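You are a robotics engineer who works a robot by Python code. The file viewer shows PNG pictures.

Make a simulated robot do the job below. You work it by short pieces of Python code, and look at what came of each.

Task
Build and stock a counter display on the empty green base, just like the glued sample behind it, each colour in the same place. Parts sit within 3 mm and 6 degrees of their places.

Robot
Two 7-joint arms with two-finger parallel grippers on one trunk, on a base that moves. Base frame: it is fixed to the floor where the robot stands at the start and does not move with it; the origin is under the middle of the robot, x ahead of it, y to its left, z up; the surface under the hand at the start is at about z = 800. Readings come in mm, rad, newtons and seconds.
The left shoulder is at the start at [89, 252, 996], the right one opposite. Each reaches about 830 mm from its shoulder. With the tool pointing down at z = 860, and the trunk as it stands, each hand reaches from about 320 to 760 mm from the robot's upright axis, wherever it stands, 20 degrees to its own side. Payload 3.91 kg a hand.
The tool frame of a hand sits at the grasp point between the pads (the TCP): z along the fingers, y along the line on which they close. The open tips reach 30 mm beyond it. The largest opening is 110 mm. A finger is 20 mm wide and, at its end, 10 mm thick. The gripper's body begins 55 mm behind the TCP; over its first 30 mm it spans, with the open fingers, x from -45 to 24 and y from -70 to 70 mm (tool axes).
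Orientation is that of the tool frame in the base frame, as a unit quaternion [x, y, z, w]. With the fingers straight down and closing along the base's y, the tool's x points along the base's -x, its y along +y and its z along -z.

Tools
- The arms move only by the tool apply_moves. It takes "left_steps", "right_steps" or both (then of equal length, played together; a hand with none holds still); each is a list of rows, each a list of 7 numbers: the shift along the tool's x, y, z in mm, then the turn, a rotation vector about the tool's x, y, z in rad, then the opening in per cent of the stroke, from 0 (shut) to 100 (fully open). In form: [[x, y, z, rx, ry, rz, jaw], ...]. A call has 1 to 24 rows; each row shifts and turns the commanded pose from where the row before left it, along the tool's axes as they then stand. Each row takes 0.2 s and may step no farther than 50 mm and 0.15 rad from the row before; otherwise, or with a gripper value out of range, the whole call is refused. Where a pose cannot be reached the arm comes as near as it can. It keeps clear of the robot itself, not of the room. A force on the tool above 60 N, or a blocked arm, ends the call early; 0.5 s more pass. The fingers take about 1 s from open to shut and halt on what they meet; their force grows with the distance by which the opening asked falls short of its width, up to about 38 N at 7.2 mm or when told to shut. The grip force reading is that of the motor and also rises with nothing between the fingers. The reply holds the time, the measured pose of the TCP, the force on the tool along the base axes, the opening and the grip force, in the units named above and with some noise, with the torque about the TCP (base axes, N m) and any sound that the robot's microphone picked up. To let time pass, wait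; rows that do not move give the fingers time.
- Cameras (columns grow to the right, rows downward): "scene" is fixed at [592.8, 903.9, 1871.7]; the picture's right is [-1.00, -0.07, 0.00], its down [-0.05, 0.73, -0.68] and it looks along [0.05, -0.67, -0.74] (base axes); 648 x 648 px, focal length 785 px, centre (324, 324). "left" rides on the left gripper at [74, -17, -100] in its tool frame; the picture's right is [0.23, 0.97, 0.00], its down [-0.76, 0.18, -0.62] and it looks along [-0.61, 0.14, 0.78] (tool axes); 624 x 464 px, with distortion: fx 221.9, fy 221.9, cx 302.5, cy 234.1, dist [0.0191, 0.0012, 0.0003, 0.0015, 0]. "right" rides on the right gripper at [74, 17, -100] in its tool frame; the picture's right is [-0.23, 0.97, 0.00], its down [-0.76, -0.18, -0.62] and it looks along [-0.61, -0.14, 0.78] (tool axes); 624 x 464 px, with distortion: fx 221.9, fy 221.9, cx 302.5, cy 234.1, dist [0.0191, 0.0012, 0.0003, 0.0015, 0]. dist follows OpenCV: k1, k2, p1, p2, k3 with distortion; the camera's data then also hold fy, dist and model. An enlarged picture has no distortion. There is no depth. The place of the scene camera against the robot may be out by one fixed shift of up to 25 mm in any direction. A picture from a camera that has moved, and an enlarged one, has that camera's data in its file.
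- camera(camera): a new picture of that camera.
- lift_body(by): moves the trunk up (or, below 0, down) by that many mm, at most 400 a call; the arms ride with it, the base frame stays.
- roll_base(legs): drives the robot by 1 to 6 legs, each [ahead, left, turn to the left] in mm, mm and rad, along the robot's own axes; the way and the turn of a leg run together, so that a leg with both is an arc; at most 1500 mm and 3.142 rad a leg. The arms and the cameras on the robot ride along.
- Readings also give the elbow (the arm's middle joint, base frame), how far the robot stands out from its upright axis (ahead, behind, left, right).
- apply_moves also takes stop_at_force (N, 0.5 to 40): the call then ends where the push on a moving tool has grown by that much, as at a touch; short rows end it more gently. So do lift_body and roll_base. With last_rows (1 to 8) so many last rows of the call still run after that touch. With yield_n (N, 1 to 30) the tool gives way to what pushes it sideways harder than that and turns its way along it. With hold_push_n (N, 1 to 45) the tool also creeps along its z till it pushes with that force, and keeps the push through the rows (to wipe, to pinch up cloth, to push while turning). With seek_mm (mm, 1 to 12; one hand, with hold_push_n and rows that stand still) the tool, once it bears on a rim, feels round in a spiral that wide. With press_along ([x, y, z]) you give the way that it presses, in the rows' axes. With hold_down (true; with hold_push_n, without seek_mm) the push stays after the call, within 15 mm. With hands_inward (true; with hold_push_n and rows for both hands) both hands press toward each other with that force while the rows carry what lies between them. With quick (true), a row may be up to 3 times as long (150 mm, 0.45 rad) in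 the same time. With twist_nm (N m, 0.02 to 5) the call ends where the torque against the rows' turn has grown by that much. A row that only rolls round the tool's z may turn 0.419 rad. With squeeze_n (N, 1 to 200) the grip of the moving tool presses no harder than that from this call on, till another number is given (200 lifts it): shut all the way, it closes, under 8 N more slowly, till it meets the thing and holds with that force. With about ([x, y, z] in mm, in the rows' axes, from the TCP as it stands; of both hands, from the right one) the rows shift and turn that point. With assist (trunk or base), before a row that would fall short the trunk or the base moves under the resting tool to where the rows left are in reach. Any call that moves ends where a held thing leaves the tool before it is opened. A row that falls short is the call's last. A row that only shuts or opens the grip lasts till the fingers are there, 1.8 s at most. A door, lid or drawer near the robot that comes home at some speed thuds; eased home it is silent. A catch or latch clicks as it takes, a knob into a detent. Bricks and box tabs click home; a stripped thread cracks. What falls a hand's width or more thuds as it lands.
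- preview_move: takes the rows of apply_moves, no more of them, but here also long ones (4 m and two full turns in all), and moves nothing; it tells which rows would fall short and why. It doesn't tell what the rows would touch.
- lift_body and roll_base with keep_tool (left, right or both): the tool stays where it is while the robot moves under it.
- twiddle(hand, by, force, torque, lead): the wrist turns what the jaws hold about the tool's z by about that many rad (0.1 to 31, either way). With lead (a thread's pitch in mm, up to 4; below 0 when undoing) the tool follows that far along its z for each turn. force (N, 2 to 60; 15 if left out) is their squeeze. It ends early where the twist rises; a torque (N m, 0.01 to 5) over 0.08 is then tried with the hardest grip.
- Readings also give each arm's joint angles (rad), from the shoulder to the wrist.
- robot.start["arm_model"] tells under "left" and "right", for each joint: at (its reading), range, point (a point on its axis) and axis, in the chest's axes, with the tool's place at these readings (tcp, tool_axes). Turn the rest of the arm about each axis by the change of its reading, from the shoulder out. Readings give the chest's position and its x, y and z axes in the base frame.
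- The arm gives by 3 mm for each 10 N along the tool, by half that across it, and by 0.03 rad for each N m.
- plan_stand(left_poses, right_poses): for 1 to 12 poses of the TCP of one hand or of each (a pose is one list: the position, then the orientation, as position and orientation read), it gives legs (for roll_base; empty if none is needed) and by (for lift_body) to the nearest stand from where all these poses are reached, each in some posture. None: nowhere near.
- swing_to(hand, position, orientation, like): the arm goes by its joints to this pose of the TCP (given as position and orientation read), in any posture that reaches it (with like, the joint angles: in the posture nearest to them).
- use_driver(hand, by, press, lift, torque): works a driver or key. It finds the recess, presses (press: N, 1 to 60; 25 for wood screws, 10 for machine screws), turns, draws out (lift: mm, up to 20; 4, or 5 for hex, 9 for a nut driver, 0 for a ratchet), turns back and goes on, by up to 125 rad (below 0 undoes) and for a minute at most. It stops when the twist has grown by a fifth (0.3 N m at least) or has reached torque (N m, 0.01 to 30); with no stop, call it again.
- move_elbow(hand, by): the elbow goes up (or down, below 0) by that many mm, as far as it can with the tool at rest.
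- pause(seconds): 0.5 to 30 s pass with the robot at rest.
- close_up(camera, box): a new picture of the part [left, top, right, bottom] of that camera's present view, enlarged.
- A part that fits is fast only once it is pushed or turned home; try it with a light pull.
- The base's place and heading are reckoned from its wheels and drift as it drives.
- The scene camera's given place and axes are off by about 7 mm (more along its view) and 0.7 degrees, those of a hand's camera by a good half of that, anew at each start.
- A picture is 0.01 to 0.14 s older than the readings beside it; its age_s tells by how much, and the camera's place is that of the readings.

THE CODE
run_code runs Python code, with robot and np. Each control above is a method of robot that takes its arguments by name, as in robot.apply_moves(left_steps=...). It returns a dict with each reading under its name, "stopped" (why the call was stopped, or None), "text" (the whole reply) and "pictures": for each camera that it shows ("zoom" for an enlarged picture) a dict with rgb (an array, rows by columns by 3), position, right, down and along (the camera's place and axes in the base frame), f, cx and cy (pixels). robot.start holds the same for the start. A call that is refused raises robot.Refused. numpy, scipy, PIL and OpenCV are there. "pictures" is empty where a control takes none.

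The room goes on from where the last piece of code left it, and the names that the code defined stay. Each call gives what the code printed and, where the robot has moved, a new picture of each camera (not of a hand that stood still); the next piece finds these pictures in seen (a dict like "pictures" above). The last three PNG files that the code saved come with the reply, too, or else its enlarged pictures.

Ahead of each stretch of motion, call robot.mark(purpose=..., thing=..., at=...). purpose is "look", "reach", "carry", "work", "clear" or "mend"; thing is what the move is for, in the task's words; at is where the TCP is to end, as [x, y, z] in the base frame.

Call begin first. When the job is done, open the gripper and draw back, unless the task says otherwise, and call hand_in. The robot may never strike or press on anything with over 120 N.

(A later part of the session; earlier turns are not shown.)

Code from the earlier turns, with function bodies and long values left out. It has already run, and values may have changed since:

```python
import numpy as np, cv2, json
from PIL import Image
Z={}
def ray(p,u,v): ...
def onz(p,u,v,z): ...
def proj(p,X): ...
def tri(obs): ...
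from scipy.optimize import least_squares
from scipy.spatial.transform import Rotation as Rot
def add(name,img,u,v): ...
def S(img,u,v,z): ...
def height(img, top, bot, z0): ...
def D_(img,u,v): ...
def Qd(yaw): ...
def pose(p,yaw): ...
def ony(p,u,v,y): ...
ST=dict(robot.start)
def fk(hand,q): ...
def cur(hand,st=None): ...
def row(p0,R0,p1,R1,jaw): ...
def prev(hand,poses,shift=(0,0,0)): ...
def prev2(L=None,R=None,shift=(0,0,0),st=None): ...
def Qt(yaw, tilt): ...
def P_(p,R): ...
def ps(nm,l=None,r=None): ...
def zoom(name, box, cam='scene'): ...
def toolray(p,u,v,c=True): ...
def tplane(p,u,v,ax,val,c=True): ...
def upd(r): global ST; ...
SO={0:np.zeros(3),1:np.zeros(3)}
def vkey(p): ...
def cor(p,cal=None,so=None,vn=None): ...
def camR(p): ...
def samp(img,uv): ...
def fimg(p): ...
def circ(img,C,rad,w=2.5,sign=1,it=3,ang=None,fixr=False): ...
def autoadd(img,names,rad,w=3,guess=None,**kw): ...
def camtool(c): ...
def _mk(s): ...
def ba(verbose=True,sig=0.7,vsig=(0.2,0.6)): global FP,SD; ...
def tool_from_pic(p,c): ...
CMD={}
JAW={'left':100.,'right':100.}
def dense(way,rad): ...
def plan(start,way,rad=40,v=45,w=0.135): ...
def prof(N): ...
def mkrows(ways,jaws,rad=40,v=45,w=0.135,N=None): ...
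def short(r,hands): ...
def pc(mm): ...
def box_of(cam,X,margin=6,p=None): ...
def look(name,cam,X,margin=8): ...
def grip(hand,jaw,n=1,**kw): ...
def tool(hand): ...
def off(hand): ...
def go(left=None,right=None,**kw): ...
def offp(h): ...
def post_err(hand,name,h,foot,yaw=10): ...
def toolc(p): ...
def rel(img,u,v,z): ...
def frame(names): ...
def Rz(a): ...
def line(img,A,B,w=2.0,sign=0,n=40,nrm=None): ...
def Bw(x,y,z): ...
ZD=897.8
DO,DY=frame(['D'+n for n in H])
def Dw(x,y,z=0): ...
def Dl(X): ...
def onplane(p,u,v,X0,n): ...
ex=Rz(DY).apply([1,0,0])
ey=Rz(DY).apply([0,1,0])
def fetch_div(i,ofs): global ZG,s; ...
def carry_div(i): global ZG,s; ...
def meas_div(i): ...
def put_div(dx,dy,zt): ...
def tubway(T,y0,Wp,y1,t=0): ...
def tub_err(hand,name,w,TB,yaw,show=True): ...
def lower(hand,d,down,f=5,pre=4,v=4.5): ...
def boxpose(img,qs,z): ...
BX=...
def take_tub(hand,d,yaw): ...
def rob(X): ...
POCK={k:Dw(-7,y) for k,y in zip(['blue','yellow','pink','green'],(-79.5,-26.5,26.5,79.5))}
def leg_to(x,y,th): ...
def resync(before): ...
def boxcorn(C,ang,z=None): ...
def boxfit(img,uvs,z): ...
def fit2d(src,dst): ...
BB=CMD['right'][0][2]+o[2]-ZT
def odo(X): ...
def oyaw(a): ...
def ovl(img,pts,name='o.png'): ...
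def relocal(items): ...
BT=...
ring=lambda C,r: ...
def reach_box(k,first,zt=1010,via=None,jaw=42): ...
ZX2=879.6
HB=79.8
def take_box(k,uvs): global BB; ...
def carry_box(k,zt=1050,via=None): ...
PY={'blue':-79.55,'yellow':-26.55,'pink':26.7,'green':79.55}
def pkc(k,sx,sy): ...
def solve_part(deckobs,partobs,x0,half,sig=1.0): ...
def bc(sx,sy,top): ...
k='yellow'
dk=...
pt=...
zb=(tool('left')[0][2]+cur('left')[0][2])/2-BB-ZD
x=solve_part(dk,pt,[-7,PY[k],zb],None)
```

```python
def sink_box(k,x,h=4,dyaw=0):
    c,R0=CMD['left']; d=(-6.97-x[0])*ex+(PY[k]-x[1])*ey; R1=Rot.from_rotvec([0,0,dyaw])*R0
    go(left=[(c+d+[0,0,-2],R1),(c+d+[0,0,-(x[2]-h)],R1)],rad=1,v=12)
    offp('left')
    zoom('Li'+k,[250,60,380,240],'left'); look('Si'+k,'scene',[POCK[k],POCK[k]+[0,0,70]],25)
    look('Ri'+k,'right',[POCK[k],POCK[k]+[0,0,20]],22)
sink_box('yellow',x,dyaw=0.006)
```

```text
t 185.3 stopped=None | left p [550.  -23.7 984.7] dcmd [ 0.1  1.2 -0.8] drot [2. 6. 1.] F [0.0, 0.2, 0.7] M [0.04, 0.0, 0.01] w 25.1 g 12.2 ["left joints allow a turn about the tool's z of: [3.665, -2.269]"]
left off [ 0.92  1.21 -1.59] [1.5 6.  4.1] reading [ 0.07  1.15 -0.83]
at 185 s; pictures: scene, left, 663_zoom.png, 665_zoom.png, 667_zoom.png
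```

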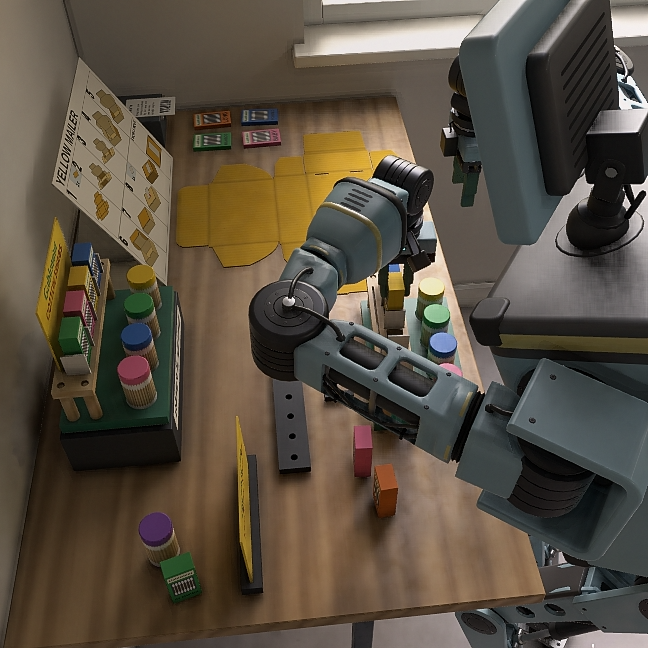

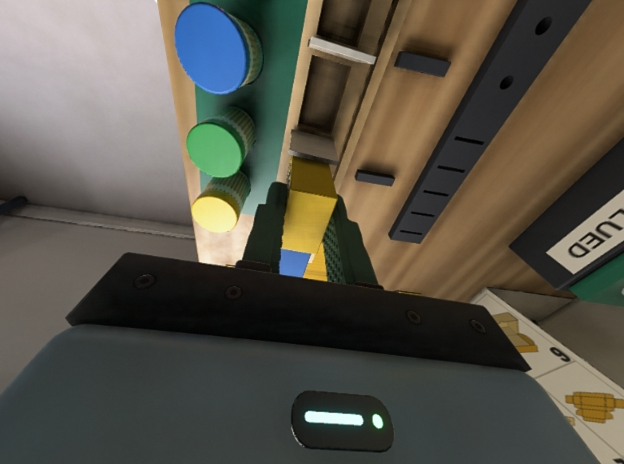

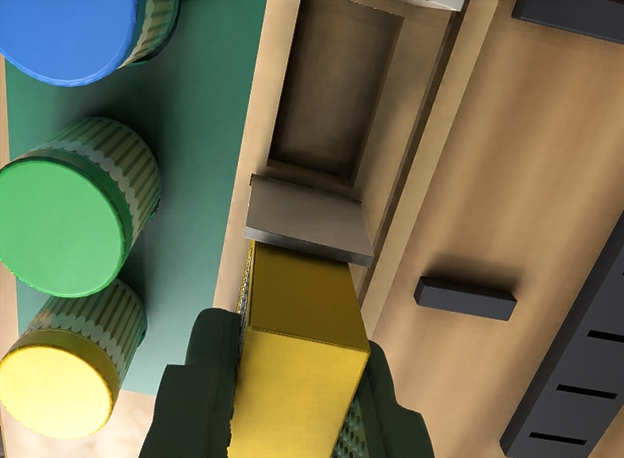

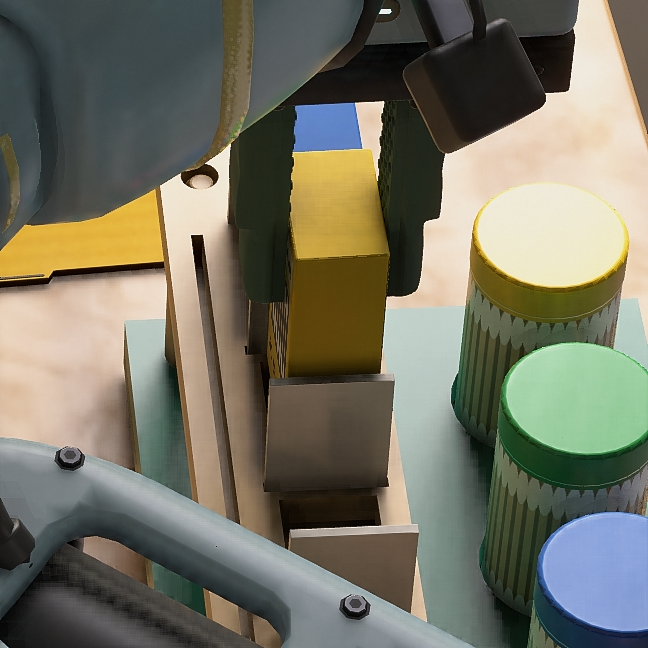

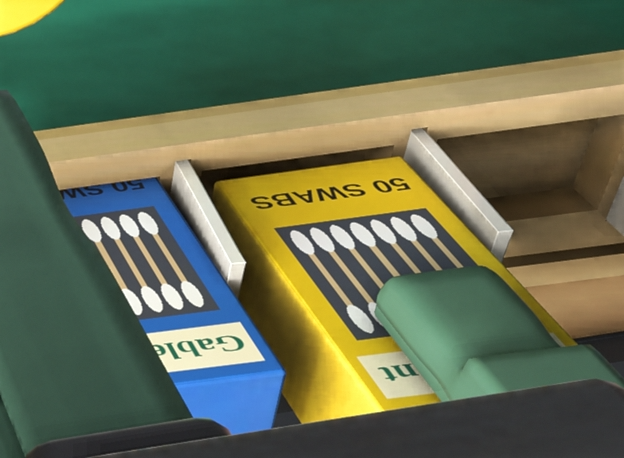

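```python
dk=[('Riyellow',199,171,pkc(k,-1,-1)),('Riyellow',393,144,pkc(k,-1,1)),('Riyellow',439,138,pkc('pink',-1,-1)),
 ('Liyellow',266,166,pkc('pink',-1,-1)),('Liyellow',353,187,pkc('pink',1,-1)),('Liyellow',403,17,pkc('pink',1,1)),
 ('Siyellow',191,235,(21.57,-100.1,0)),('Siyellow',203,235,(18.18,-100.1,0)),('Siyellow',377,496,pkc('pink',-1,-1)),('Siyellow',279,500,pkc('pink',1,-1))]
pt=[('Riyellow',216,182,bc(-1,-1,0)),('Riyellow',401,157,bc(-1,1,0)),('Liyellow',248,328,bc(-1,1,1)),('Liyellow',370,351,bc(1,1,1)),
 ('Siyellow',295,258,bc(1,1,1)),('Siyellow',389,254,bc(-1,1,1)),('Siyellow',372,149,bc(-1,-1,1))]
zb=(tool('left')[0][2]+cur('left')[0][2])/2-BB-ZD
x=solve_part(dk,pt,[-7,PY[k],zb],None); print(zb)
```

```text
part [ -7.56 -25.71   4.3 ] +- [0.38 0.3  0.38] rot [1.08 0.82 1.65] shifts {'left': [-0.2, -1.6, -0.3], 'right': [-1.0, -2.2, 0.3], 'scene': [-0.1, 0.7, -0.0]} cost 7.0
big []
3.690869760268015
at 185 s; pictures: none, as the robot has not moved
```

```python
z=lower('left',0.7*ex-0.85*ey,18,pre=1.5,f=4,v=3.5); print('box bottom vs deck top',z-BB-ZD)
look('Rj'+k,'right',[POCK[k],POCK[k]+[0,0,20]],22)
```

```text
t 186.8 stopped=stopped in row 5 (left hand): the force on the tool changed by as much as was asked; the commanded pose now lies on the row's line, as far along as the tool got | left p [550.9 -25.2 980.9] dcmd [ 0.2  0.4 13.4] drot [1. 7. 1.] F [1.1, -1.0, 0.6] M [0.0, 0.01, 0.0] w 25.1 g 12.1 ["left joints allow a turn about the tool's z of: [3.665, -2.269]", "stopped in row 5 (left hand): the force on the tool changed by as much as was asked; the commanded pose now lies on the row's line, as far along as the tool got"]
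left off [-0.62  1.59  0.38] [2.  4.5 2.8] reading [ 0.17  0.41 -0.36]
box bottom vs deck top 0.6428467452818722
at 187 s; pictures: scene, left, 676_zoom.png
```

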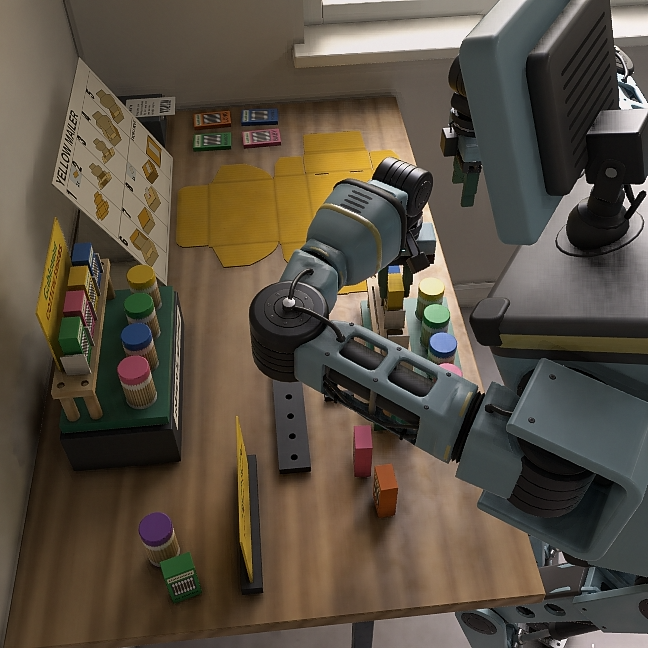

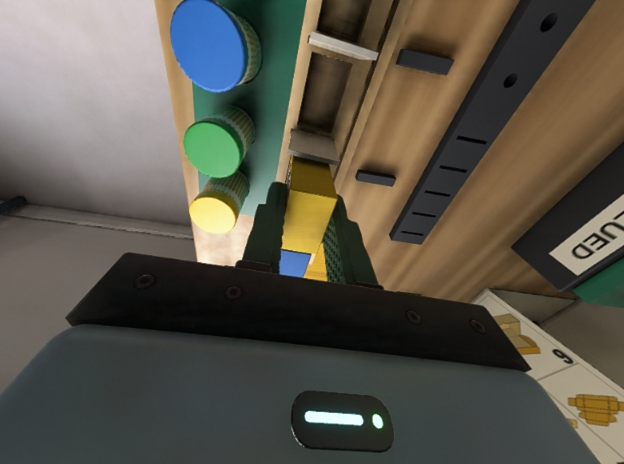

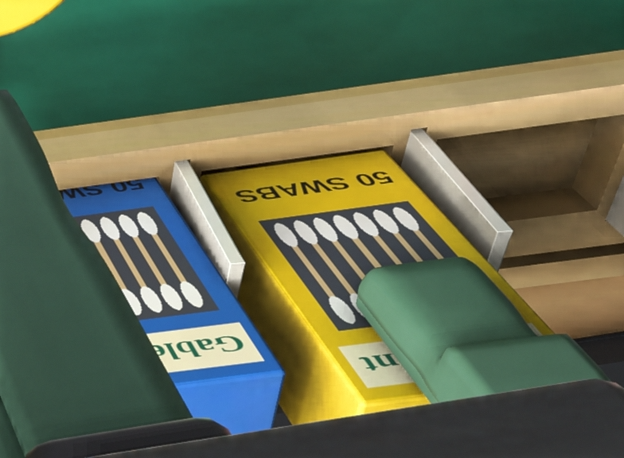

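```python
q=cor(Z['Rjyellow'])
print('pocket',[Dl(onz(q,*uv,ZD)) for uv in [(199,171),(393,144)]])
for dz in (0.4,1.2): print('box',[Dl(onz(q,*uv,ZD+dz)) for uv in [(201,176),(383,150)]])
im=Z['Rjyellow']['rgb']; Image.fromarray(cv2.resize(im[120:230,170:430],None,fx=3.5,fy=3.5,interpolation=cv2.INTER_CUBIC)).save('a.png')
```

```text
pocket [array([-21.34, -50.34,   0.  ]), array([-21.84,  -6.91,   0.  ])]
box [array([-20.11, -49.86,   0.4 ]), array([-20.79,  -9.08,   0.4 ])]
box [array([-20.69, -50.24,   1.2 ]), array([-21.37,  -9.58,   1.2 ])]
at 187 s; pictures: a.png
```

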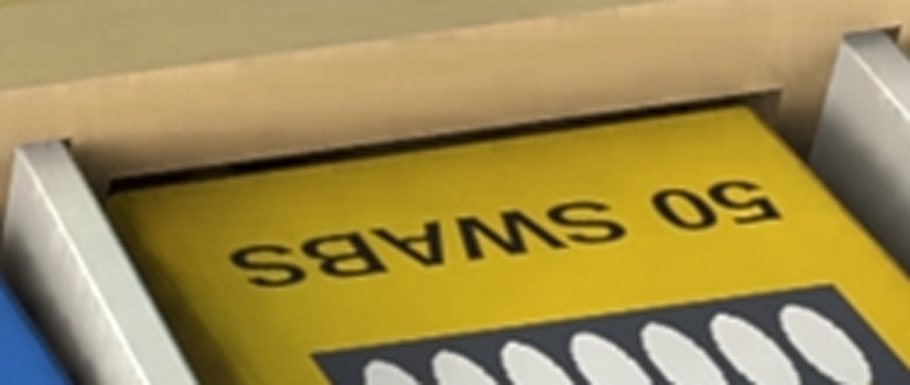

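```python
def nudge(hand,d,down=14,f=4):
    c,R0=CMD[hand]; c=c.copy()
    go(**{hand:[(c+d+[0,0,0.3],R0),(c+d+[0,0,-down],R0)]},rad=0.2,v=2.5,stop_at_force=f)
    offp(hand); return (tool(hand)[0][2]+cur(hand)[0][2])/2
z=nudge('left',0.1*ex+1.15*ey); print('box bottom vs deck top',z-BB-ZD)
look('Rk'+k,'right',[POCK[k],POCK[k]+[0,0,20]],22)
```

```text
t 188.8 stopped=stopped in row 8 (left hand): the force on the tool changed by as much as was asked; the commanded pose now lies on the row's line, as far along as the tool got | left p [551.1 -22.8 969.5] dcmd [0.4 1.7 2.2] drot [1. 7. 1.] F [-0.7, 0.5, 0.9] M [-0.03, -0.03, 0.04] w 25.1 g 12.8 ["left joints allow a turn about the tool's z of: [3.665, -2.269]", "stopped in row 8 (left hand): the force on the tool changed by as much as was asked; the commanded pose now lies on the row's line, as far along as the tool got"]
left off [0.49 1.06 0.4 ] [1.2 6.1 3.3] reading [ 0.41  1.66 -0.65]
box bottom vs deck top -10.598991421929554
at 189 s; pictures: scene, left, 684_zoom.png
```

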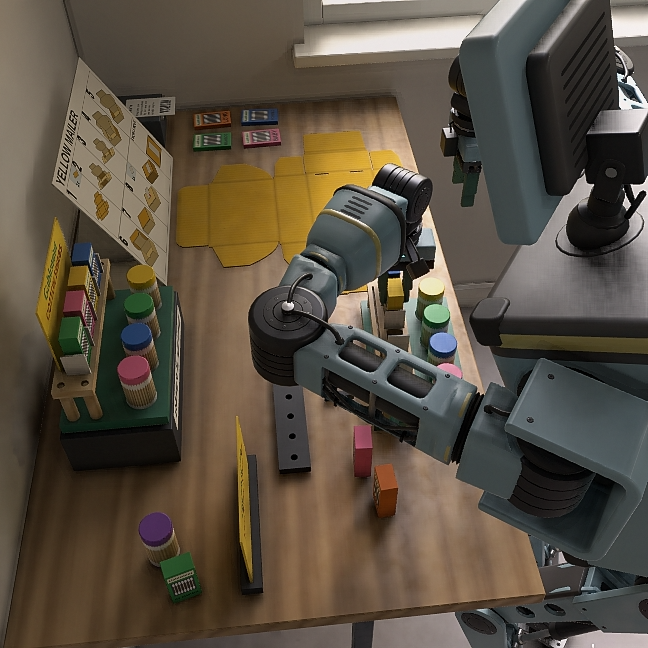

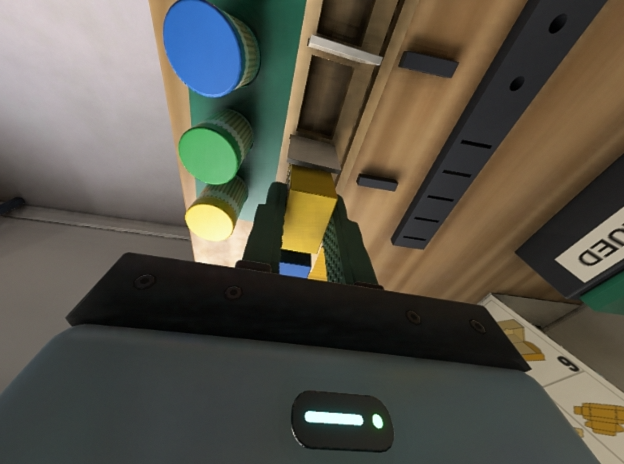

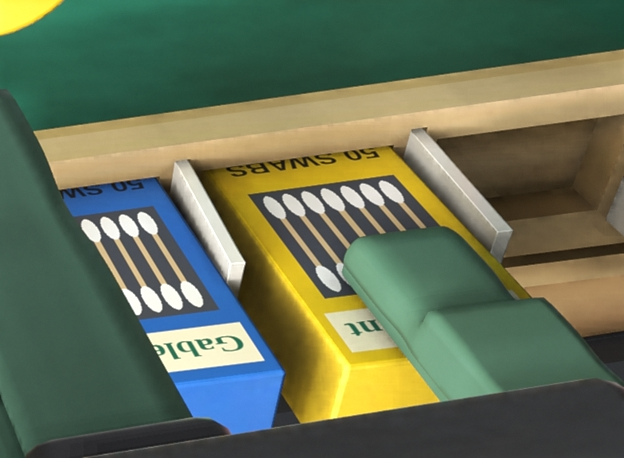

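```python
def w2o(X): return odo(np.array(X,float))[:2]
src=np.array([w2o(Dw(-7,0)+[-0.2,-1.6,0]),w2o(BX['yellow'][0]+[1.0,1.37,0]),w2o(BT+[0.2,0,0])]); dst=np.array([(Dw(-7,0)+[0,0.7,0])[:2],BX['yellow'][0][:2],BT[:2]])
SO[3]=fit2d(src,dst); print(SO[3]*[1,1,1e3])
robot.mark(purpose='clear',thing='yellow box',at=(CMD['left'][0]+[0,0,50]).tolist())
grip('left',pc(42))
reach_box('pink',1022,zt=1005)
```

```text
resid [[-1.3, -1.0], [1.2, 1.1], [0.1, -0.1]]
[ -6.97   0.35 -12.36]
t 189.4 stopped=None | left p [552.9 -24.  970.6] dcmd [2.2 0.5 0.4] drot [1. 7. 1.] F [-0.3, 0.3, 0.1] M [-0.04, 0.0, -0.03] w 42.2 g 0.0 ["left joints allow a turn about the tool's z of: [3.665, -2.269]"]
t 191.7 stopped=None | left p [590.  213.1 929.7] dcmd [0.9 0.7 0.4] drot [1. 1. 7.] F [0.4, 0.3, -0.3] M [0.02, -0.02, 0.0] w 42.2 g 0.1 ["left joints allow a turn about the tool's z of: [3.491, -2.443]"]
left off [0.68 0.35 1.48] [0.9 2.3 6.6] reading [0.93 0.73 0.4 ]
[[265.52 160.41]
 [438.96 201.51]
 [363.14 440.2 ]
 [212.9  410.01]]
at 192 s; pictures: scene, left, 691_zoom.png
```

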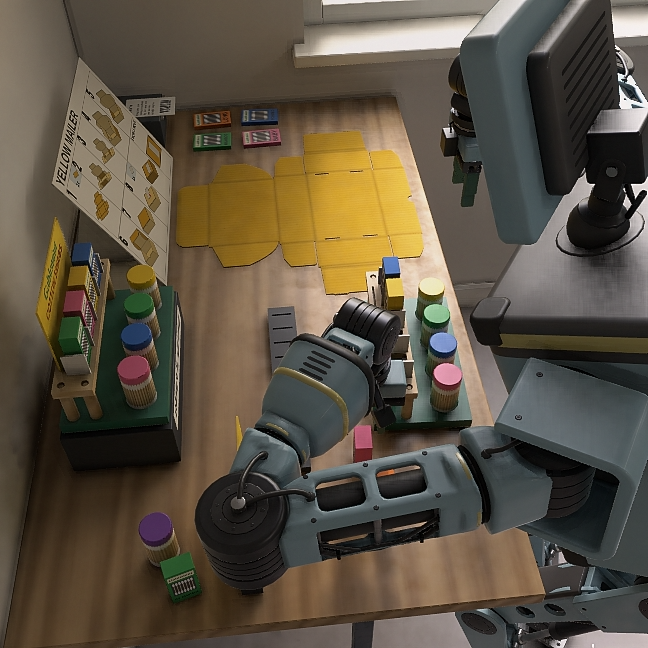

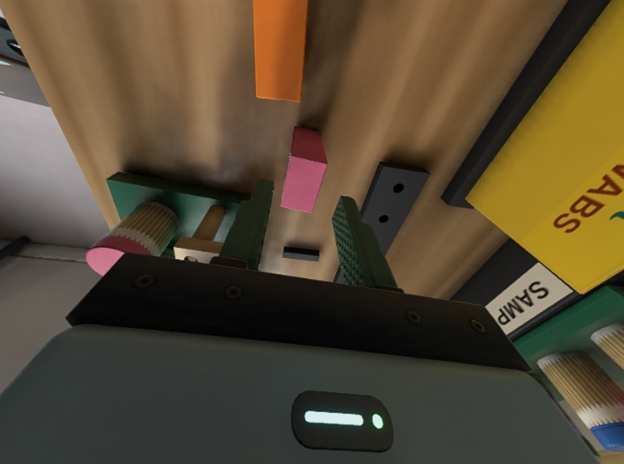

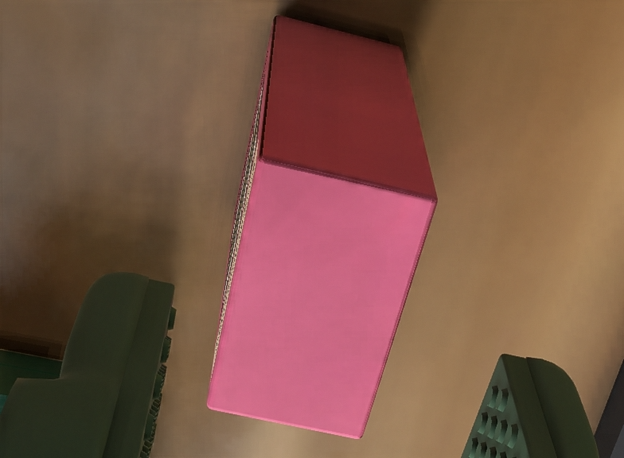

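```python
k='pink'
take_box(k,[(260,159),(437,200),(362,438),(207,408)])
carry_box(k,zt=1042)
```

```text
sides [25.39, 40.89, 25.64, 40.98]
[584.02 205.67 879.6 ] 95.82293372513887 d [ -1.35  -0.09 -51.18] vs map [-0.66  0.25  0.3 ]
turn err [0.9  2.32 8.66]
t 193.0 stopped=None | left p [589.5 213.9 880.1] dcmd [ 1.8  1.6 -0.5] drot [2. 4. 6.] F [-0.5, -0.2, 1.1] M [-0.01, 0.01, -0.02] w 42.2 g 0.1 ["left joints allow a turn about the tool's z of: [3.491, -2.443]"]
left off [1.49 3.54 0.17] [2.7 5.4 7.5] reading [ 1.78  1.62 -0.52]
t 194.1 stopped=None | left p [589.2 214.  880. ] dcmd [ 1.5  1.7 -0.6] drot [ 1.  5. -3.] F [-0.4, 0.0, -0.4] M [-0.01, 0.0, 0.01] w 25.3 g 12.3 ["left joints allow a turn about the tool's z of: [3.491, -2.443]"]
left off [ 2.2   3.08 -0.19] [ 2.3  5.1 -1.2] reading [ 1.48  1.72 -0.62]
box bottom below tcp 80.53152412193674
t 196.4 stopped=None | left p [ 544.5   28.5 1024. ] dcmd [-0.6 -1.  -0.3] drot [-0.  6.  0.] F [-0.4, 0.1, -0.3] M [0.02, 0.01, 0.0] w 25.0 g 14.6 ["left joints allow a turn about the tool's z of: [3.665, -2.269]"]
left off [-0.67 -0.17  1.13] [-0.8  3.4  3.1] reading [-0.63 -1.01 -0.33]
at 196 s; pictures: scene, left, 702_zoom.png, 704_zoom.png, 706_zoom.png
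```

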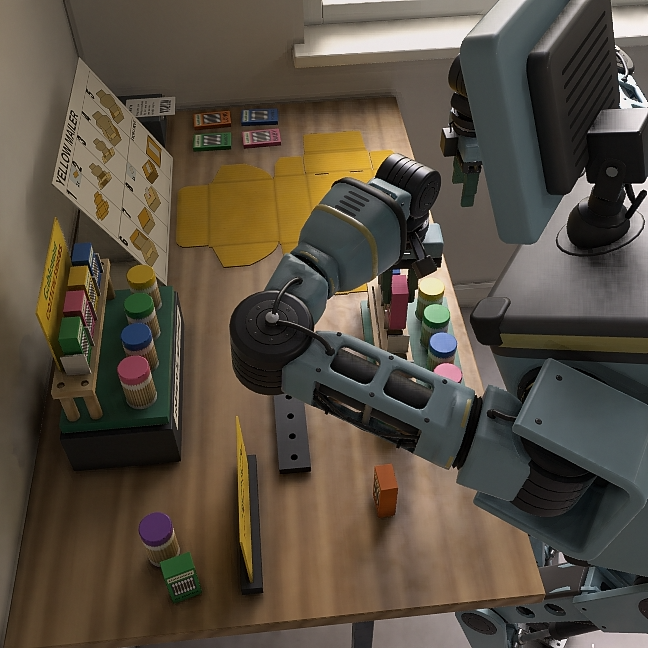

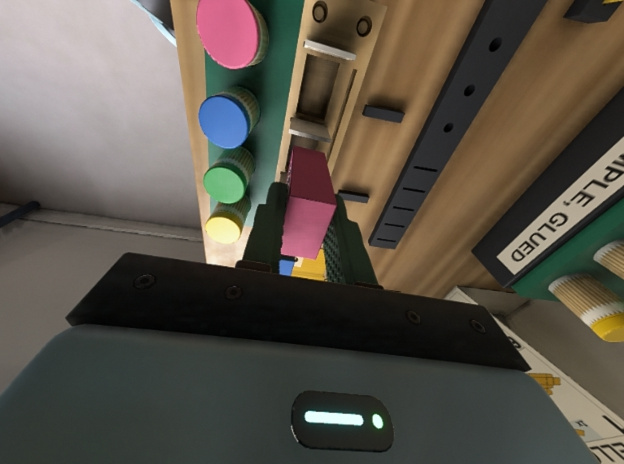

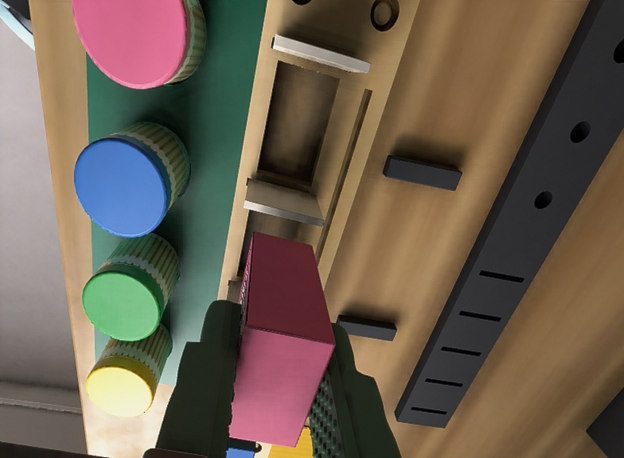

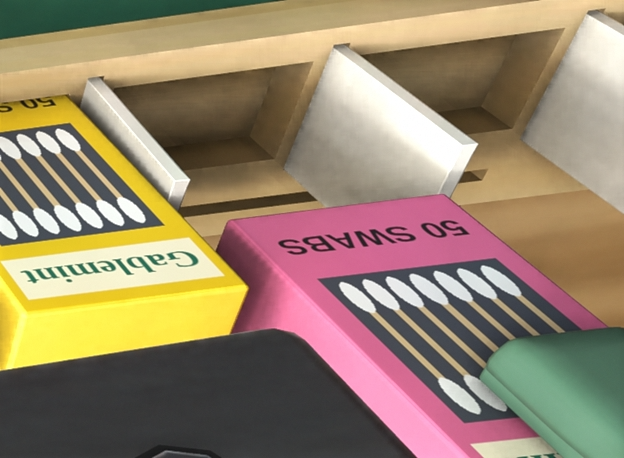

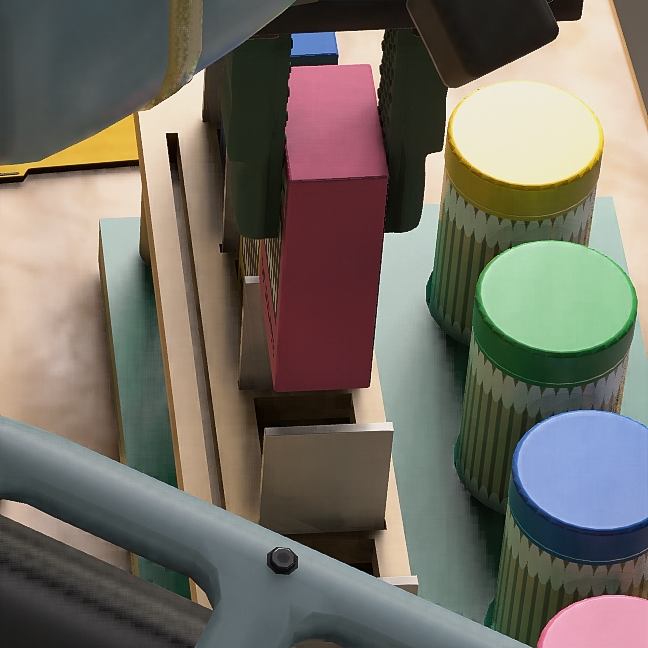

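```python
dk=[('Rhpink',112,89,pkc(k,-1,-1)),('Rhpink',313,63,pkc(k,-1,1)),('Rhpink',360,56,pkc('green',-1,-1)),('Rhpink',566,29,pkc('green',-1,1)),
 ('Lhpink',278,61,pkc('green',-1,1)),('Lhpink',258,168,pkc('green',-1,-1)),('Lhpink',311,183,pkc('green',1,-1)),('Lhpink',365,89,(18.18,100.5,0)),('Lhpink',373,91,(21.57,100.5,0)),
 ('Shpink',166,133,(21.57,-100.1,0)),('Shpink',178,133,(18.18,-100.1,0)),('Shpink',254,398,pkc(k,1,-1)),('Shpink',352,394,pkc(k,-1,-1)),('Shpink',373,538,pkc('green',-1,-1))]
pt=[('Rhpink',230,222,bc(-1,-1,0)),('Rhpink',447,195,bc(-1,1,0)),('Lhpink',253,233,bc(-1,1,0)),('Lhpink',312,245,bc(1,1,0)),('Lhpink',244,326,bc(-1,1,1)),('Lhpink',335,345,bc(1,1,1)),('Lhpink',295,446,bc(1,-1,1)),
 ('Shpink',274,390,bc(1,1,0)),('Shpink',370,387,bc(-1,1,0)),('Shpink',288,181,bc(1,1,1)),('Shpink',388,177,bc(-1,1,1)),('Shpink',371,64,bc(-1,-1,1))]
zb=(tool('left')[0][2]+cur('left')[0][2])/2-BB-ZD
x=solve_part(dk,pt,[-7,PY[k],zb],None); print(zb)
assert abs(x[0]+7)<5 and abs(x[1]-PY[k])<6
sink_box(k,x,h=3,dyaw=-0.6e-3*x[5])
```

```text
part [-5.59 25.02 47.01] +- [0.21 0.21 0.23] rot [-0.68  2.79 -4.24] shifts {'left': [-2.5, -0.3, 0.3], 'right': [-1.7, -1.2, 0.3], 'scene': [0.0, 0.7, -0.1]} cost 20.1
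big [('Lhpink', 258, 168, [-0.8, 2.5]), ('Lhpink', 311, 183, [-0.0, 2.1]), ('Lhpink', 253, 233, [0.3, -0.9])]
46.39931902271326
t 197.7 stopped=None | left p [542.6  33.1 981.2] dcmd [-1.   2.1  0.9] drot [-0.  6. -2.] F [0.1, 0.7, -0.1] M [0.03, -0.01, -0.03] w 25.0 g 14.7 ["left joints allow a turn about the tool's z of: [3.665, -2.269]"]
left off [-0.23  1.85  0.52] [-0.3  3.  -0.6] reading [-0.96  2.09  0.88]
at 198 s; pictures: scene, left, 712_zoom.png, 714_zoom.png, 716_zoom.png
```

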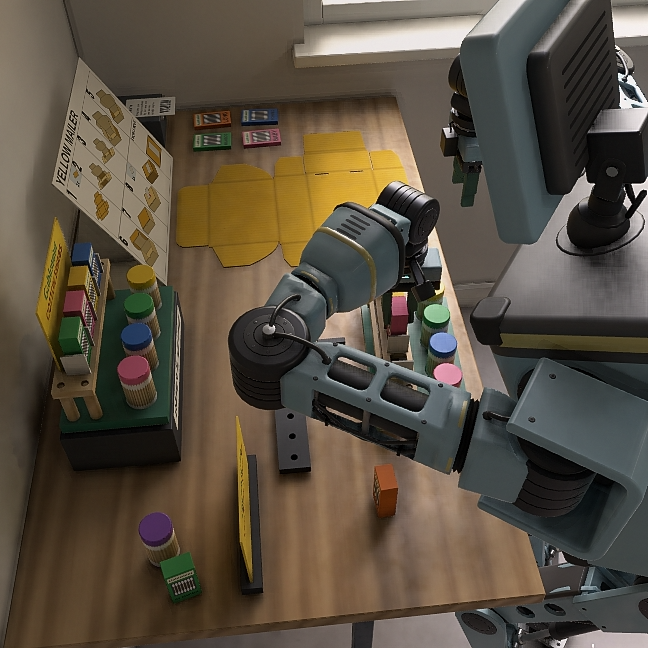

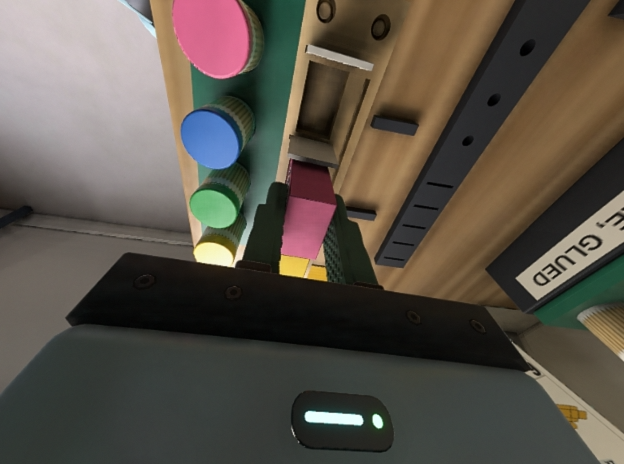

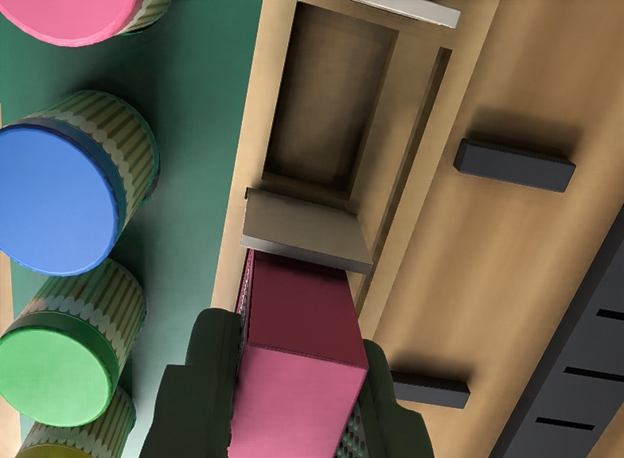

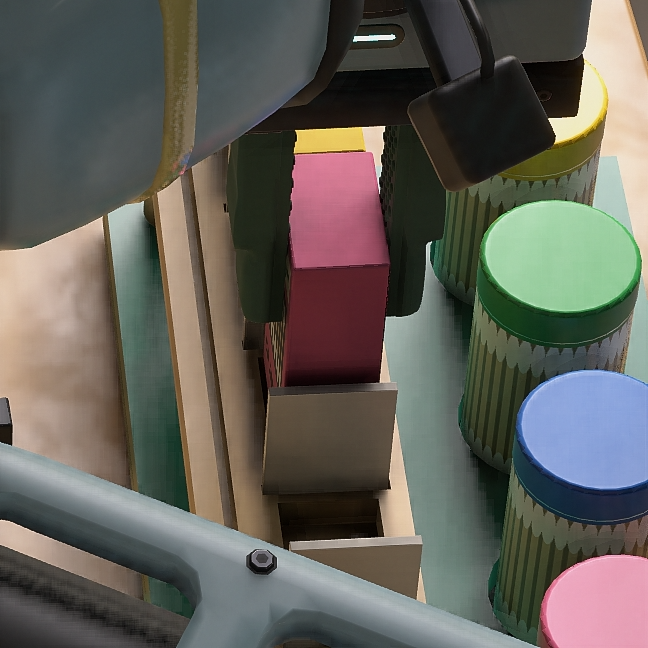

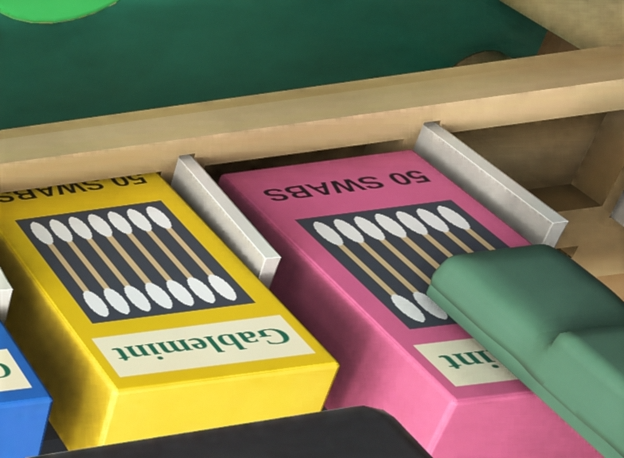

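```python
im=Z['Ripink']['rgb']; Image.fromarray(cv2.resize(im[105:215,170:470],None,fx=3,fy=3,interpolation=cv2.INTER_CUBIC)).save('a.png')
dk=[('Ripink',202,165,pkc(k,-1,-1)),('Ripink',402,138,pkc(k,-1,1)),('Ripink',449,132,pkc('green',-1,-1)),
 ('Lipink',261,178,pkc('green',-1,-1)),('Lipink',349,199,pkc('green',1,-1)),('Lipink',398,31,pkc('green',1,1)),('Lipink',297,2,pkc('green',-1,1)),('Lipink',440,47,(18.18,100.5,0)),('Lipink',452,50,(21.57,100.5,0)),
 ('Sipink',377,496,pkc('green',-1,-1)),('Sipink',277,500,pkc('green',1,-1))]
pt=[('Ripink',222,174,bc(-1,-1,0)),('Ripink',414,150,bc(-1,1,0)),('Lipink',244,344,bc(-1,1,1)),('Lipink',368,368,bc(1,1,1)),
 ('Sipink',293,268,bc(1,1,1)),('Sipink',389,264,bc(-1,1,1)),('Sipink',373,152,bc(-1,-1,1))]
zb=(tool('left')[0][2]+cur('left')[0][2])/2-BB-ZD
x=solve_part(dk,pt,[-7,PY[k],zb],None); print(zb)
```

```text
part [-6.88 28.71  2.63] +- [0.37 0.34 0.38] rot [ 4.61 -4.29 -3.76] shifts {'left': [-1.6, 0.4, 0.4], 'right': [-2.0, -1.7, 0.1], 'scene': [0.1, 0.0, -0.0]} cost 8.4
big [('Lipink', 349, 199, [-0.1, 0.8])]
2.690212226669132
at 198 s; pictures: a.png
```

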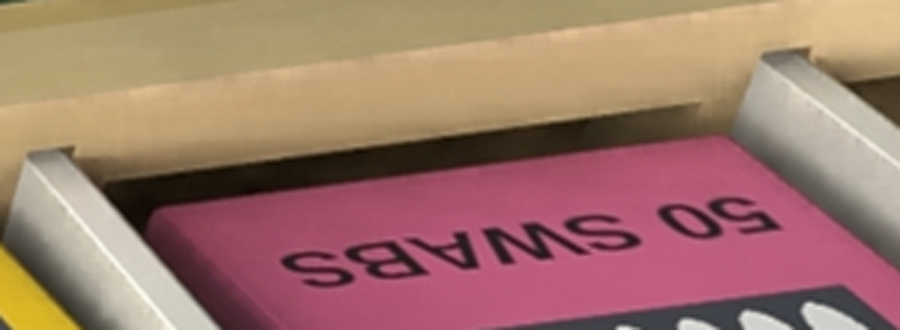

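```python
z=lower('left',0.0*ex-1.3*ey,16.5,pre=0.8,f=4,v=3); print('box bottom vs deck top',z-BB-ZD)
look('Rj'+k,'right',[POCK[k],POCK[k]+[0,0,20]],22)
```

```text
t 199.6 stopped=stopped in row 7 (left hand): the force on the tool changed by as much as was asked; the commanded pose now lies on the row's line, as far along as the tool got | left p [543.7  29.  967.4] dcmd [-0.  -0.7  3.6] drot [-0.  6. -2.] F [0.1, -0.2, 0.2] M [-0.03, 0.01, 0.0] w 25.0 g 14.0 ["left joints allow a turn about the tool's z of: [3.665, -2.269]", "stopped in row 7 (left hand): the force on the tool changed by as much as was asked; the commanded pose now lies on the row's line, as far along as the tool got"]
left off [-0.25  3.18  0.03] [-0.2  5.3  0.5] reading [-0.02 -0.72 -0.34]
box bottom vs deck top -10.746202140647029
at 200 s; pictures: scene, left, 725_zoom.png
```

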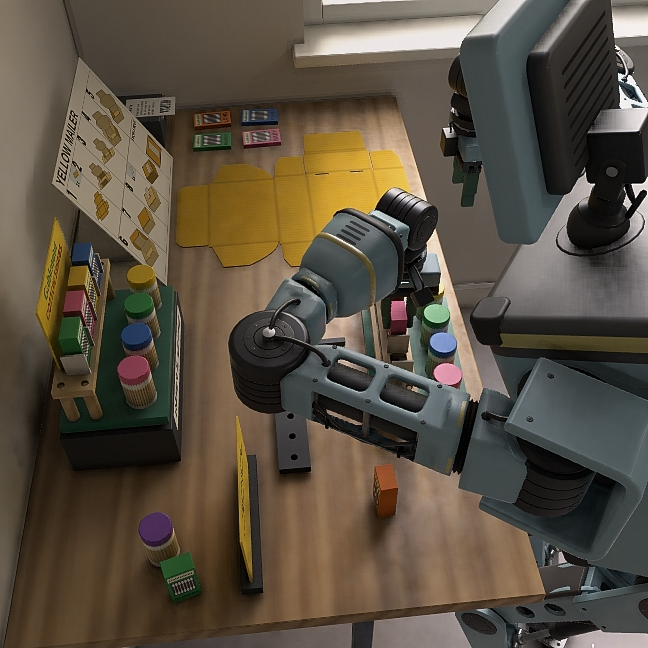

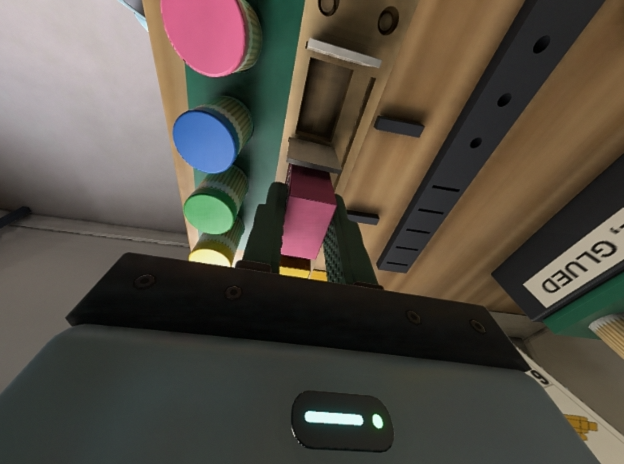

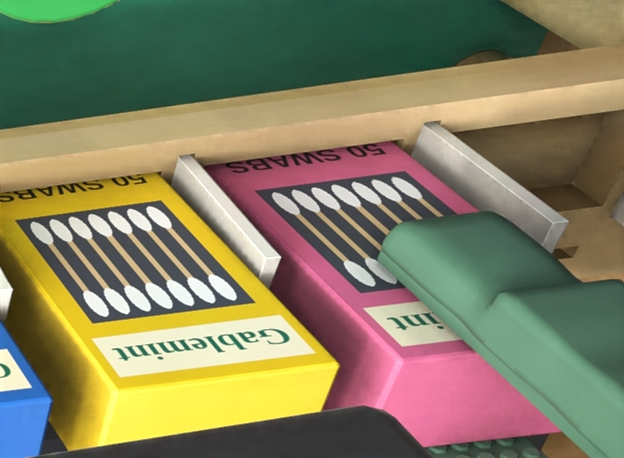

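```python
robot.mark(purpose='clear',thing='pink box',at=(CMD['left'][0]+[0,0,50]).tolist())
grip('left',pc(42))
k='green'; reach_box(k,1022,zt=1010,jaw=42)
```

```text
t 200.2 stopped=None | left p [543.7  29.1 967.3] dcmd [-0.  -0.6 -0.4] drot [-0.  6. -2.] F [-0.2, 0.4, 0.0] M [-0.05, -0.01, -0.01] w 42.0 g 0.0 ["left joints allow a turn about the tool's z of: [3.665, -2.269]"]
t 203.9 stopped=None | left p [824.6 437.1 929.6] dcmd [-1.2  0.2  0.3] drot [5. 3. 1.] F [-0.4, -0.1, 0.1] M [-0.01, 0.0, 0.05] w 42.0 g 0.1 ["left joints allow a turn about the tool's z of: [1.047, -4.712]"]
left off [-1.57  1.64 -0.13] [3.6 4.1 2.3] reading [-1.2   0.19  0.3 ]
[[264.6  151.99]
 [459.06 197.5 ]
 [371.4  464.81]
 [203.3  431.38]]
at 204 s; pictures: scene, left, 732_zoom.png
```

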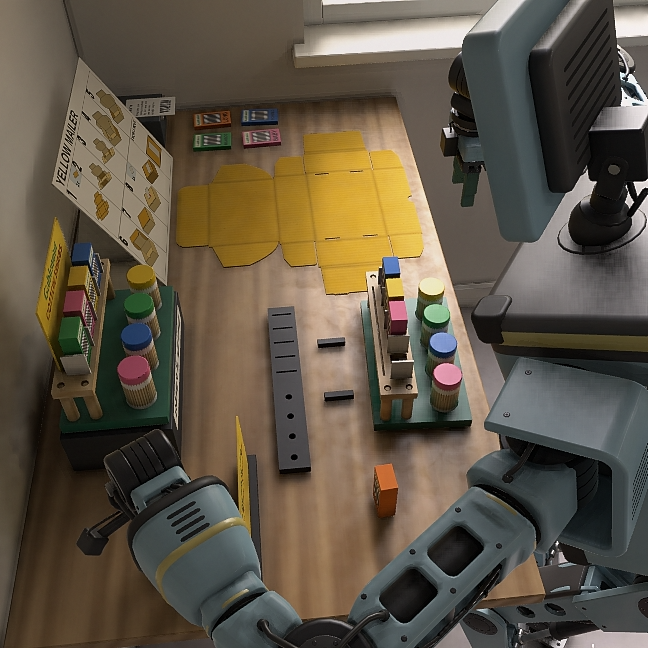

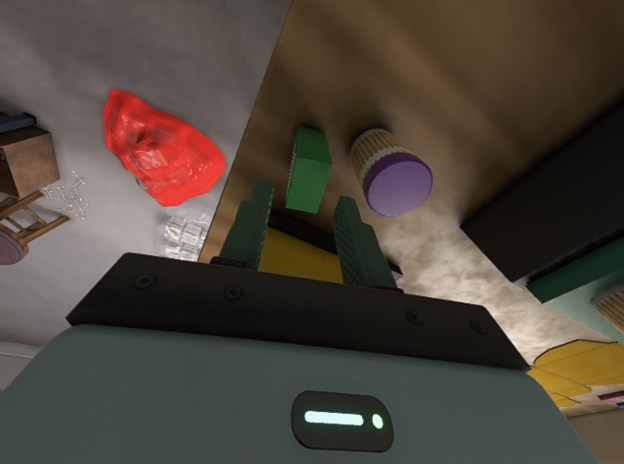

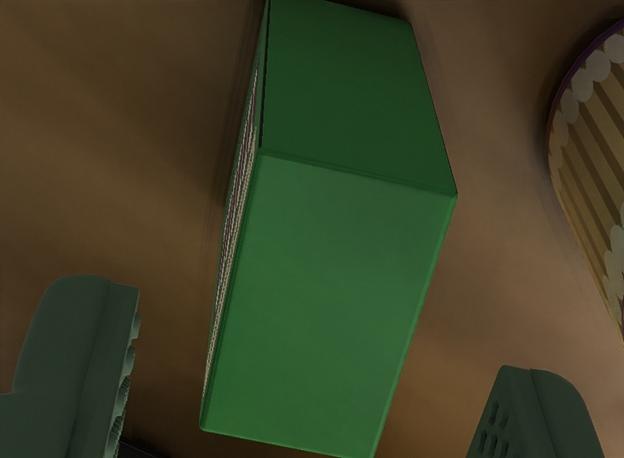

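```python
take_box(k,[(259,150),(457,195),(370,463),(200,429)])
carry_box(k,zt=1055)
```

```text
sides [25.32, 41.11, 25.2, 40.91]
[824.28 427.65 879.6 ] 25.995645443121518 d [  1.65  -1.03 -49.57] vs map [0.1  0.62 0.3 ]
turn err [ 3.68  4.09 -0.8 ]
t 205.2 stopped=None | left p [826.7 438.5 880.7] dcmd [-0.8  2.6 -1.5] drot [-1.  7.  2.] F [-0.2, 0.2, 0.4] M [-0.03, 0.0, 0.01] w 42.0 g 0.1 ["left joints allow a turn about the tool's z of: [1.047, -4.712]"]
left off [-0.48  2.7  -0.22] [-2.1  8.   3.8] reading [-0.75  2.62 -1.53]
t 206.3 stopped=None | left p [825.7 437.7 881.1] dcmd [-1.8  1.8 -1.1] drot [-1.  7.  0.] F [-0.2, 0.3, 0.9] M [-0.01, 0.01, -0.03] w 25.4 g 12.3 ["left joints allow a turn about the tool's z of: [1.047, -4.712]"]
left off [-1.36  3.26  0.02] [-2.5  6.8  3.8] reading [-1.75  1.82 -1.13]
box bottom below tcp 81.71599555725936
t 209.9 stopped=None | left p [ 538.8   82.  1027.5] dcmd [ 0.8 -0.   2. ] drot [-3.  8.  3.] F [0.4, 0.1, 0.2] M [-0.01, 0.0, 0.0] w 25.2 g 14.6 ["left joints allow a turn about the tool's z of: [3.84, -2.269]"]
left off [0.72 1.37 2.84] [-3.1  6.2  2.9] reading [ 0.75 -0.03  1.98]
at 210 s; pictures: scene, left, 743_zoom.png, 745_zoom.png, 747_zoom.png
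```

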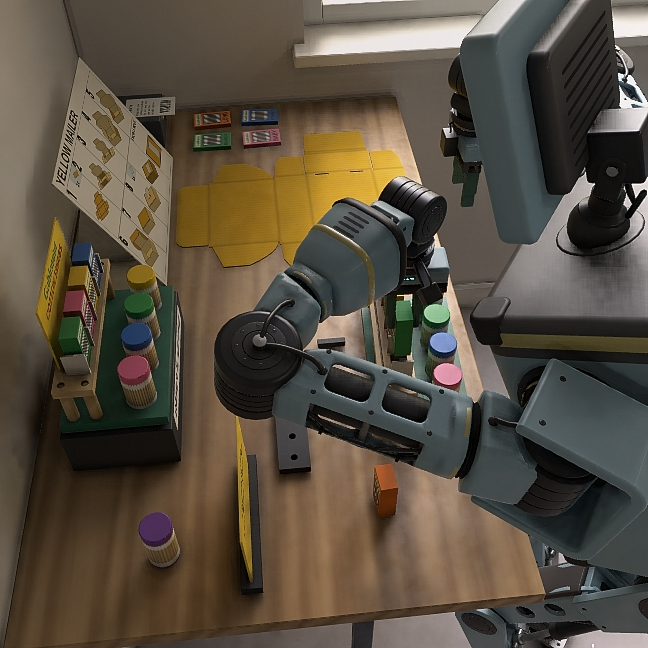

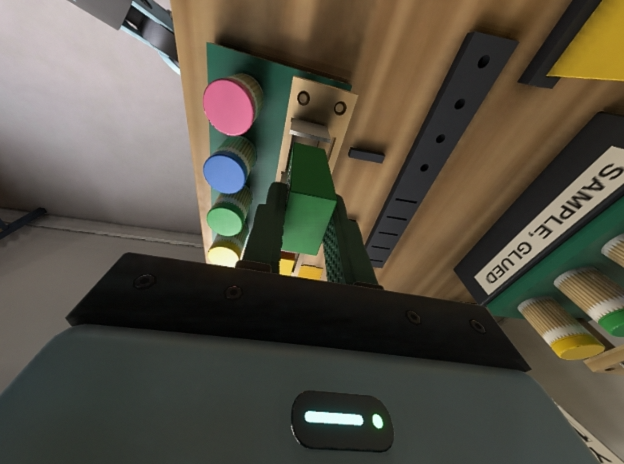

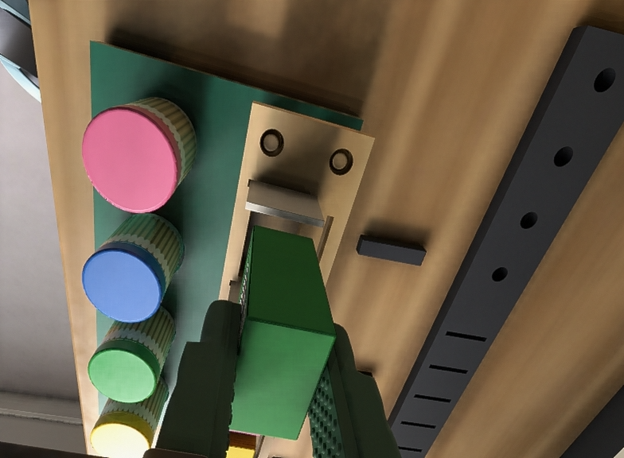

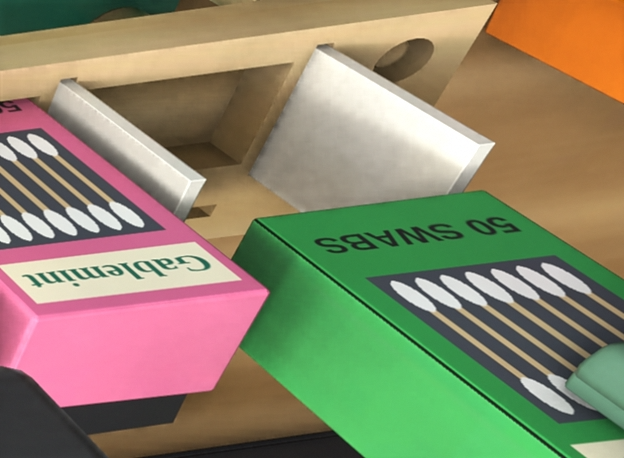

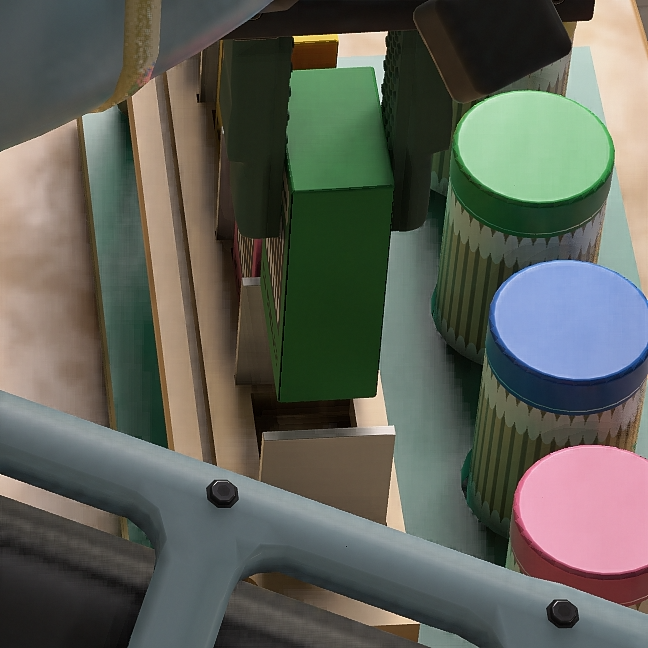

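```python
dk=[('Rhgreen',88,90,pkc(k,-1,-1)),('Rhgreen',292,63,pkc(k,-1,1)),('Rhgreen',404,60,(-16.95,124.85,0)),('Rhgreen',497,4,(-29,138.3,0)),
 ('Lhgreen',271.5,142.5,(-16.95,124.85,0)),('Lhgreen',341,162,(16.95,124.85,0)),('Lhgreen',252,102,(-29,138.3,0)),('Lhgreen',374,138,(29,138.3,0)),
 ('Shgreen',251,391,pkc(k,1,-1))]
pt=[('Rhgreen',256,219,bc(-1,-1,0)),('Rhgreen',484,191,bc(-1,1,0)),('Lhgreen',256,226,bc(-1,1,0)),('Lhgreen',313,238,bc(1,1,0)),('Lhgreen',245,318,bc(-1,1,1)),('Lhgreen',336,335,bc(1,1,1)),('Lhgreen',296,440,bc(1,-1,1)),
 ('Shgreen',278,401,bc(1,1,0)),('Shgreen',377,397,bc(-1,1,0)),('Shgreen',291,191,bc(1,1,1)),('Shgreen',393,185,bc(-1,1,1)),('Shgreen',374,67,bc(-1,-1,1))]
zb=(tool('left')[0][2]+cur('left')[0][2])/2-BB-ZD
x=solve_part(dk,pt,[-7,PY[k],zb],None); print(zb)
assert abs(x[0]+7)<5 and abs(x[1]-PY[k])<6
x[1]+=0.8   # the arm has tended to drift left as it sinks
sink_box(k,x,h=3,dyaw=-0.6e-3*x[5])
```

```text
part [-5.97 81.   47.3 ] +- [0.24 0.27 0.28] rot [4.57 6.89 0.94] shifts {'left': [-0.8, 0.2, 0.8], 'right': [-0.9, 0.1, -1.1], 'scene': [-0.1, 0.4, -0.1]} cost 15.5
big [('Rhgreen', 404, 60, [-0.6, 0.5]), ('Rhgreen', 497, 4, [0.7, -0.2]), ('Lhgreen', 271.5, 142.5, [-0.1, 0.7]), ('Lhgreen', 256, 226, [-0.6, -0.6]), ('Lhgreen', 245, 318, [0.5, -0.3])]
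48.41174941103566
t 211.3 stopped=None | left p [538.   81.6 981.3] dcmd [0.7 1.9 0.1] drot [-3.  8.  4.] F [0.9, -0.4, -0.3] M [0.0, -0.01, -0.02] w 25.2 g 15.2 ["left joints allow a turn about the tool's z of: [3.84, -2.618]"]
left off [0.11 2.14 0.06] [-1.8  9.4  3.3] reading [0.68 1.92 0.08]
at 211 s; pictures: scene, left, 753_zoom.png, 755_zoom.png, 757_zoom.png
```

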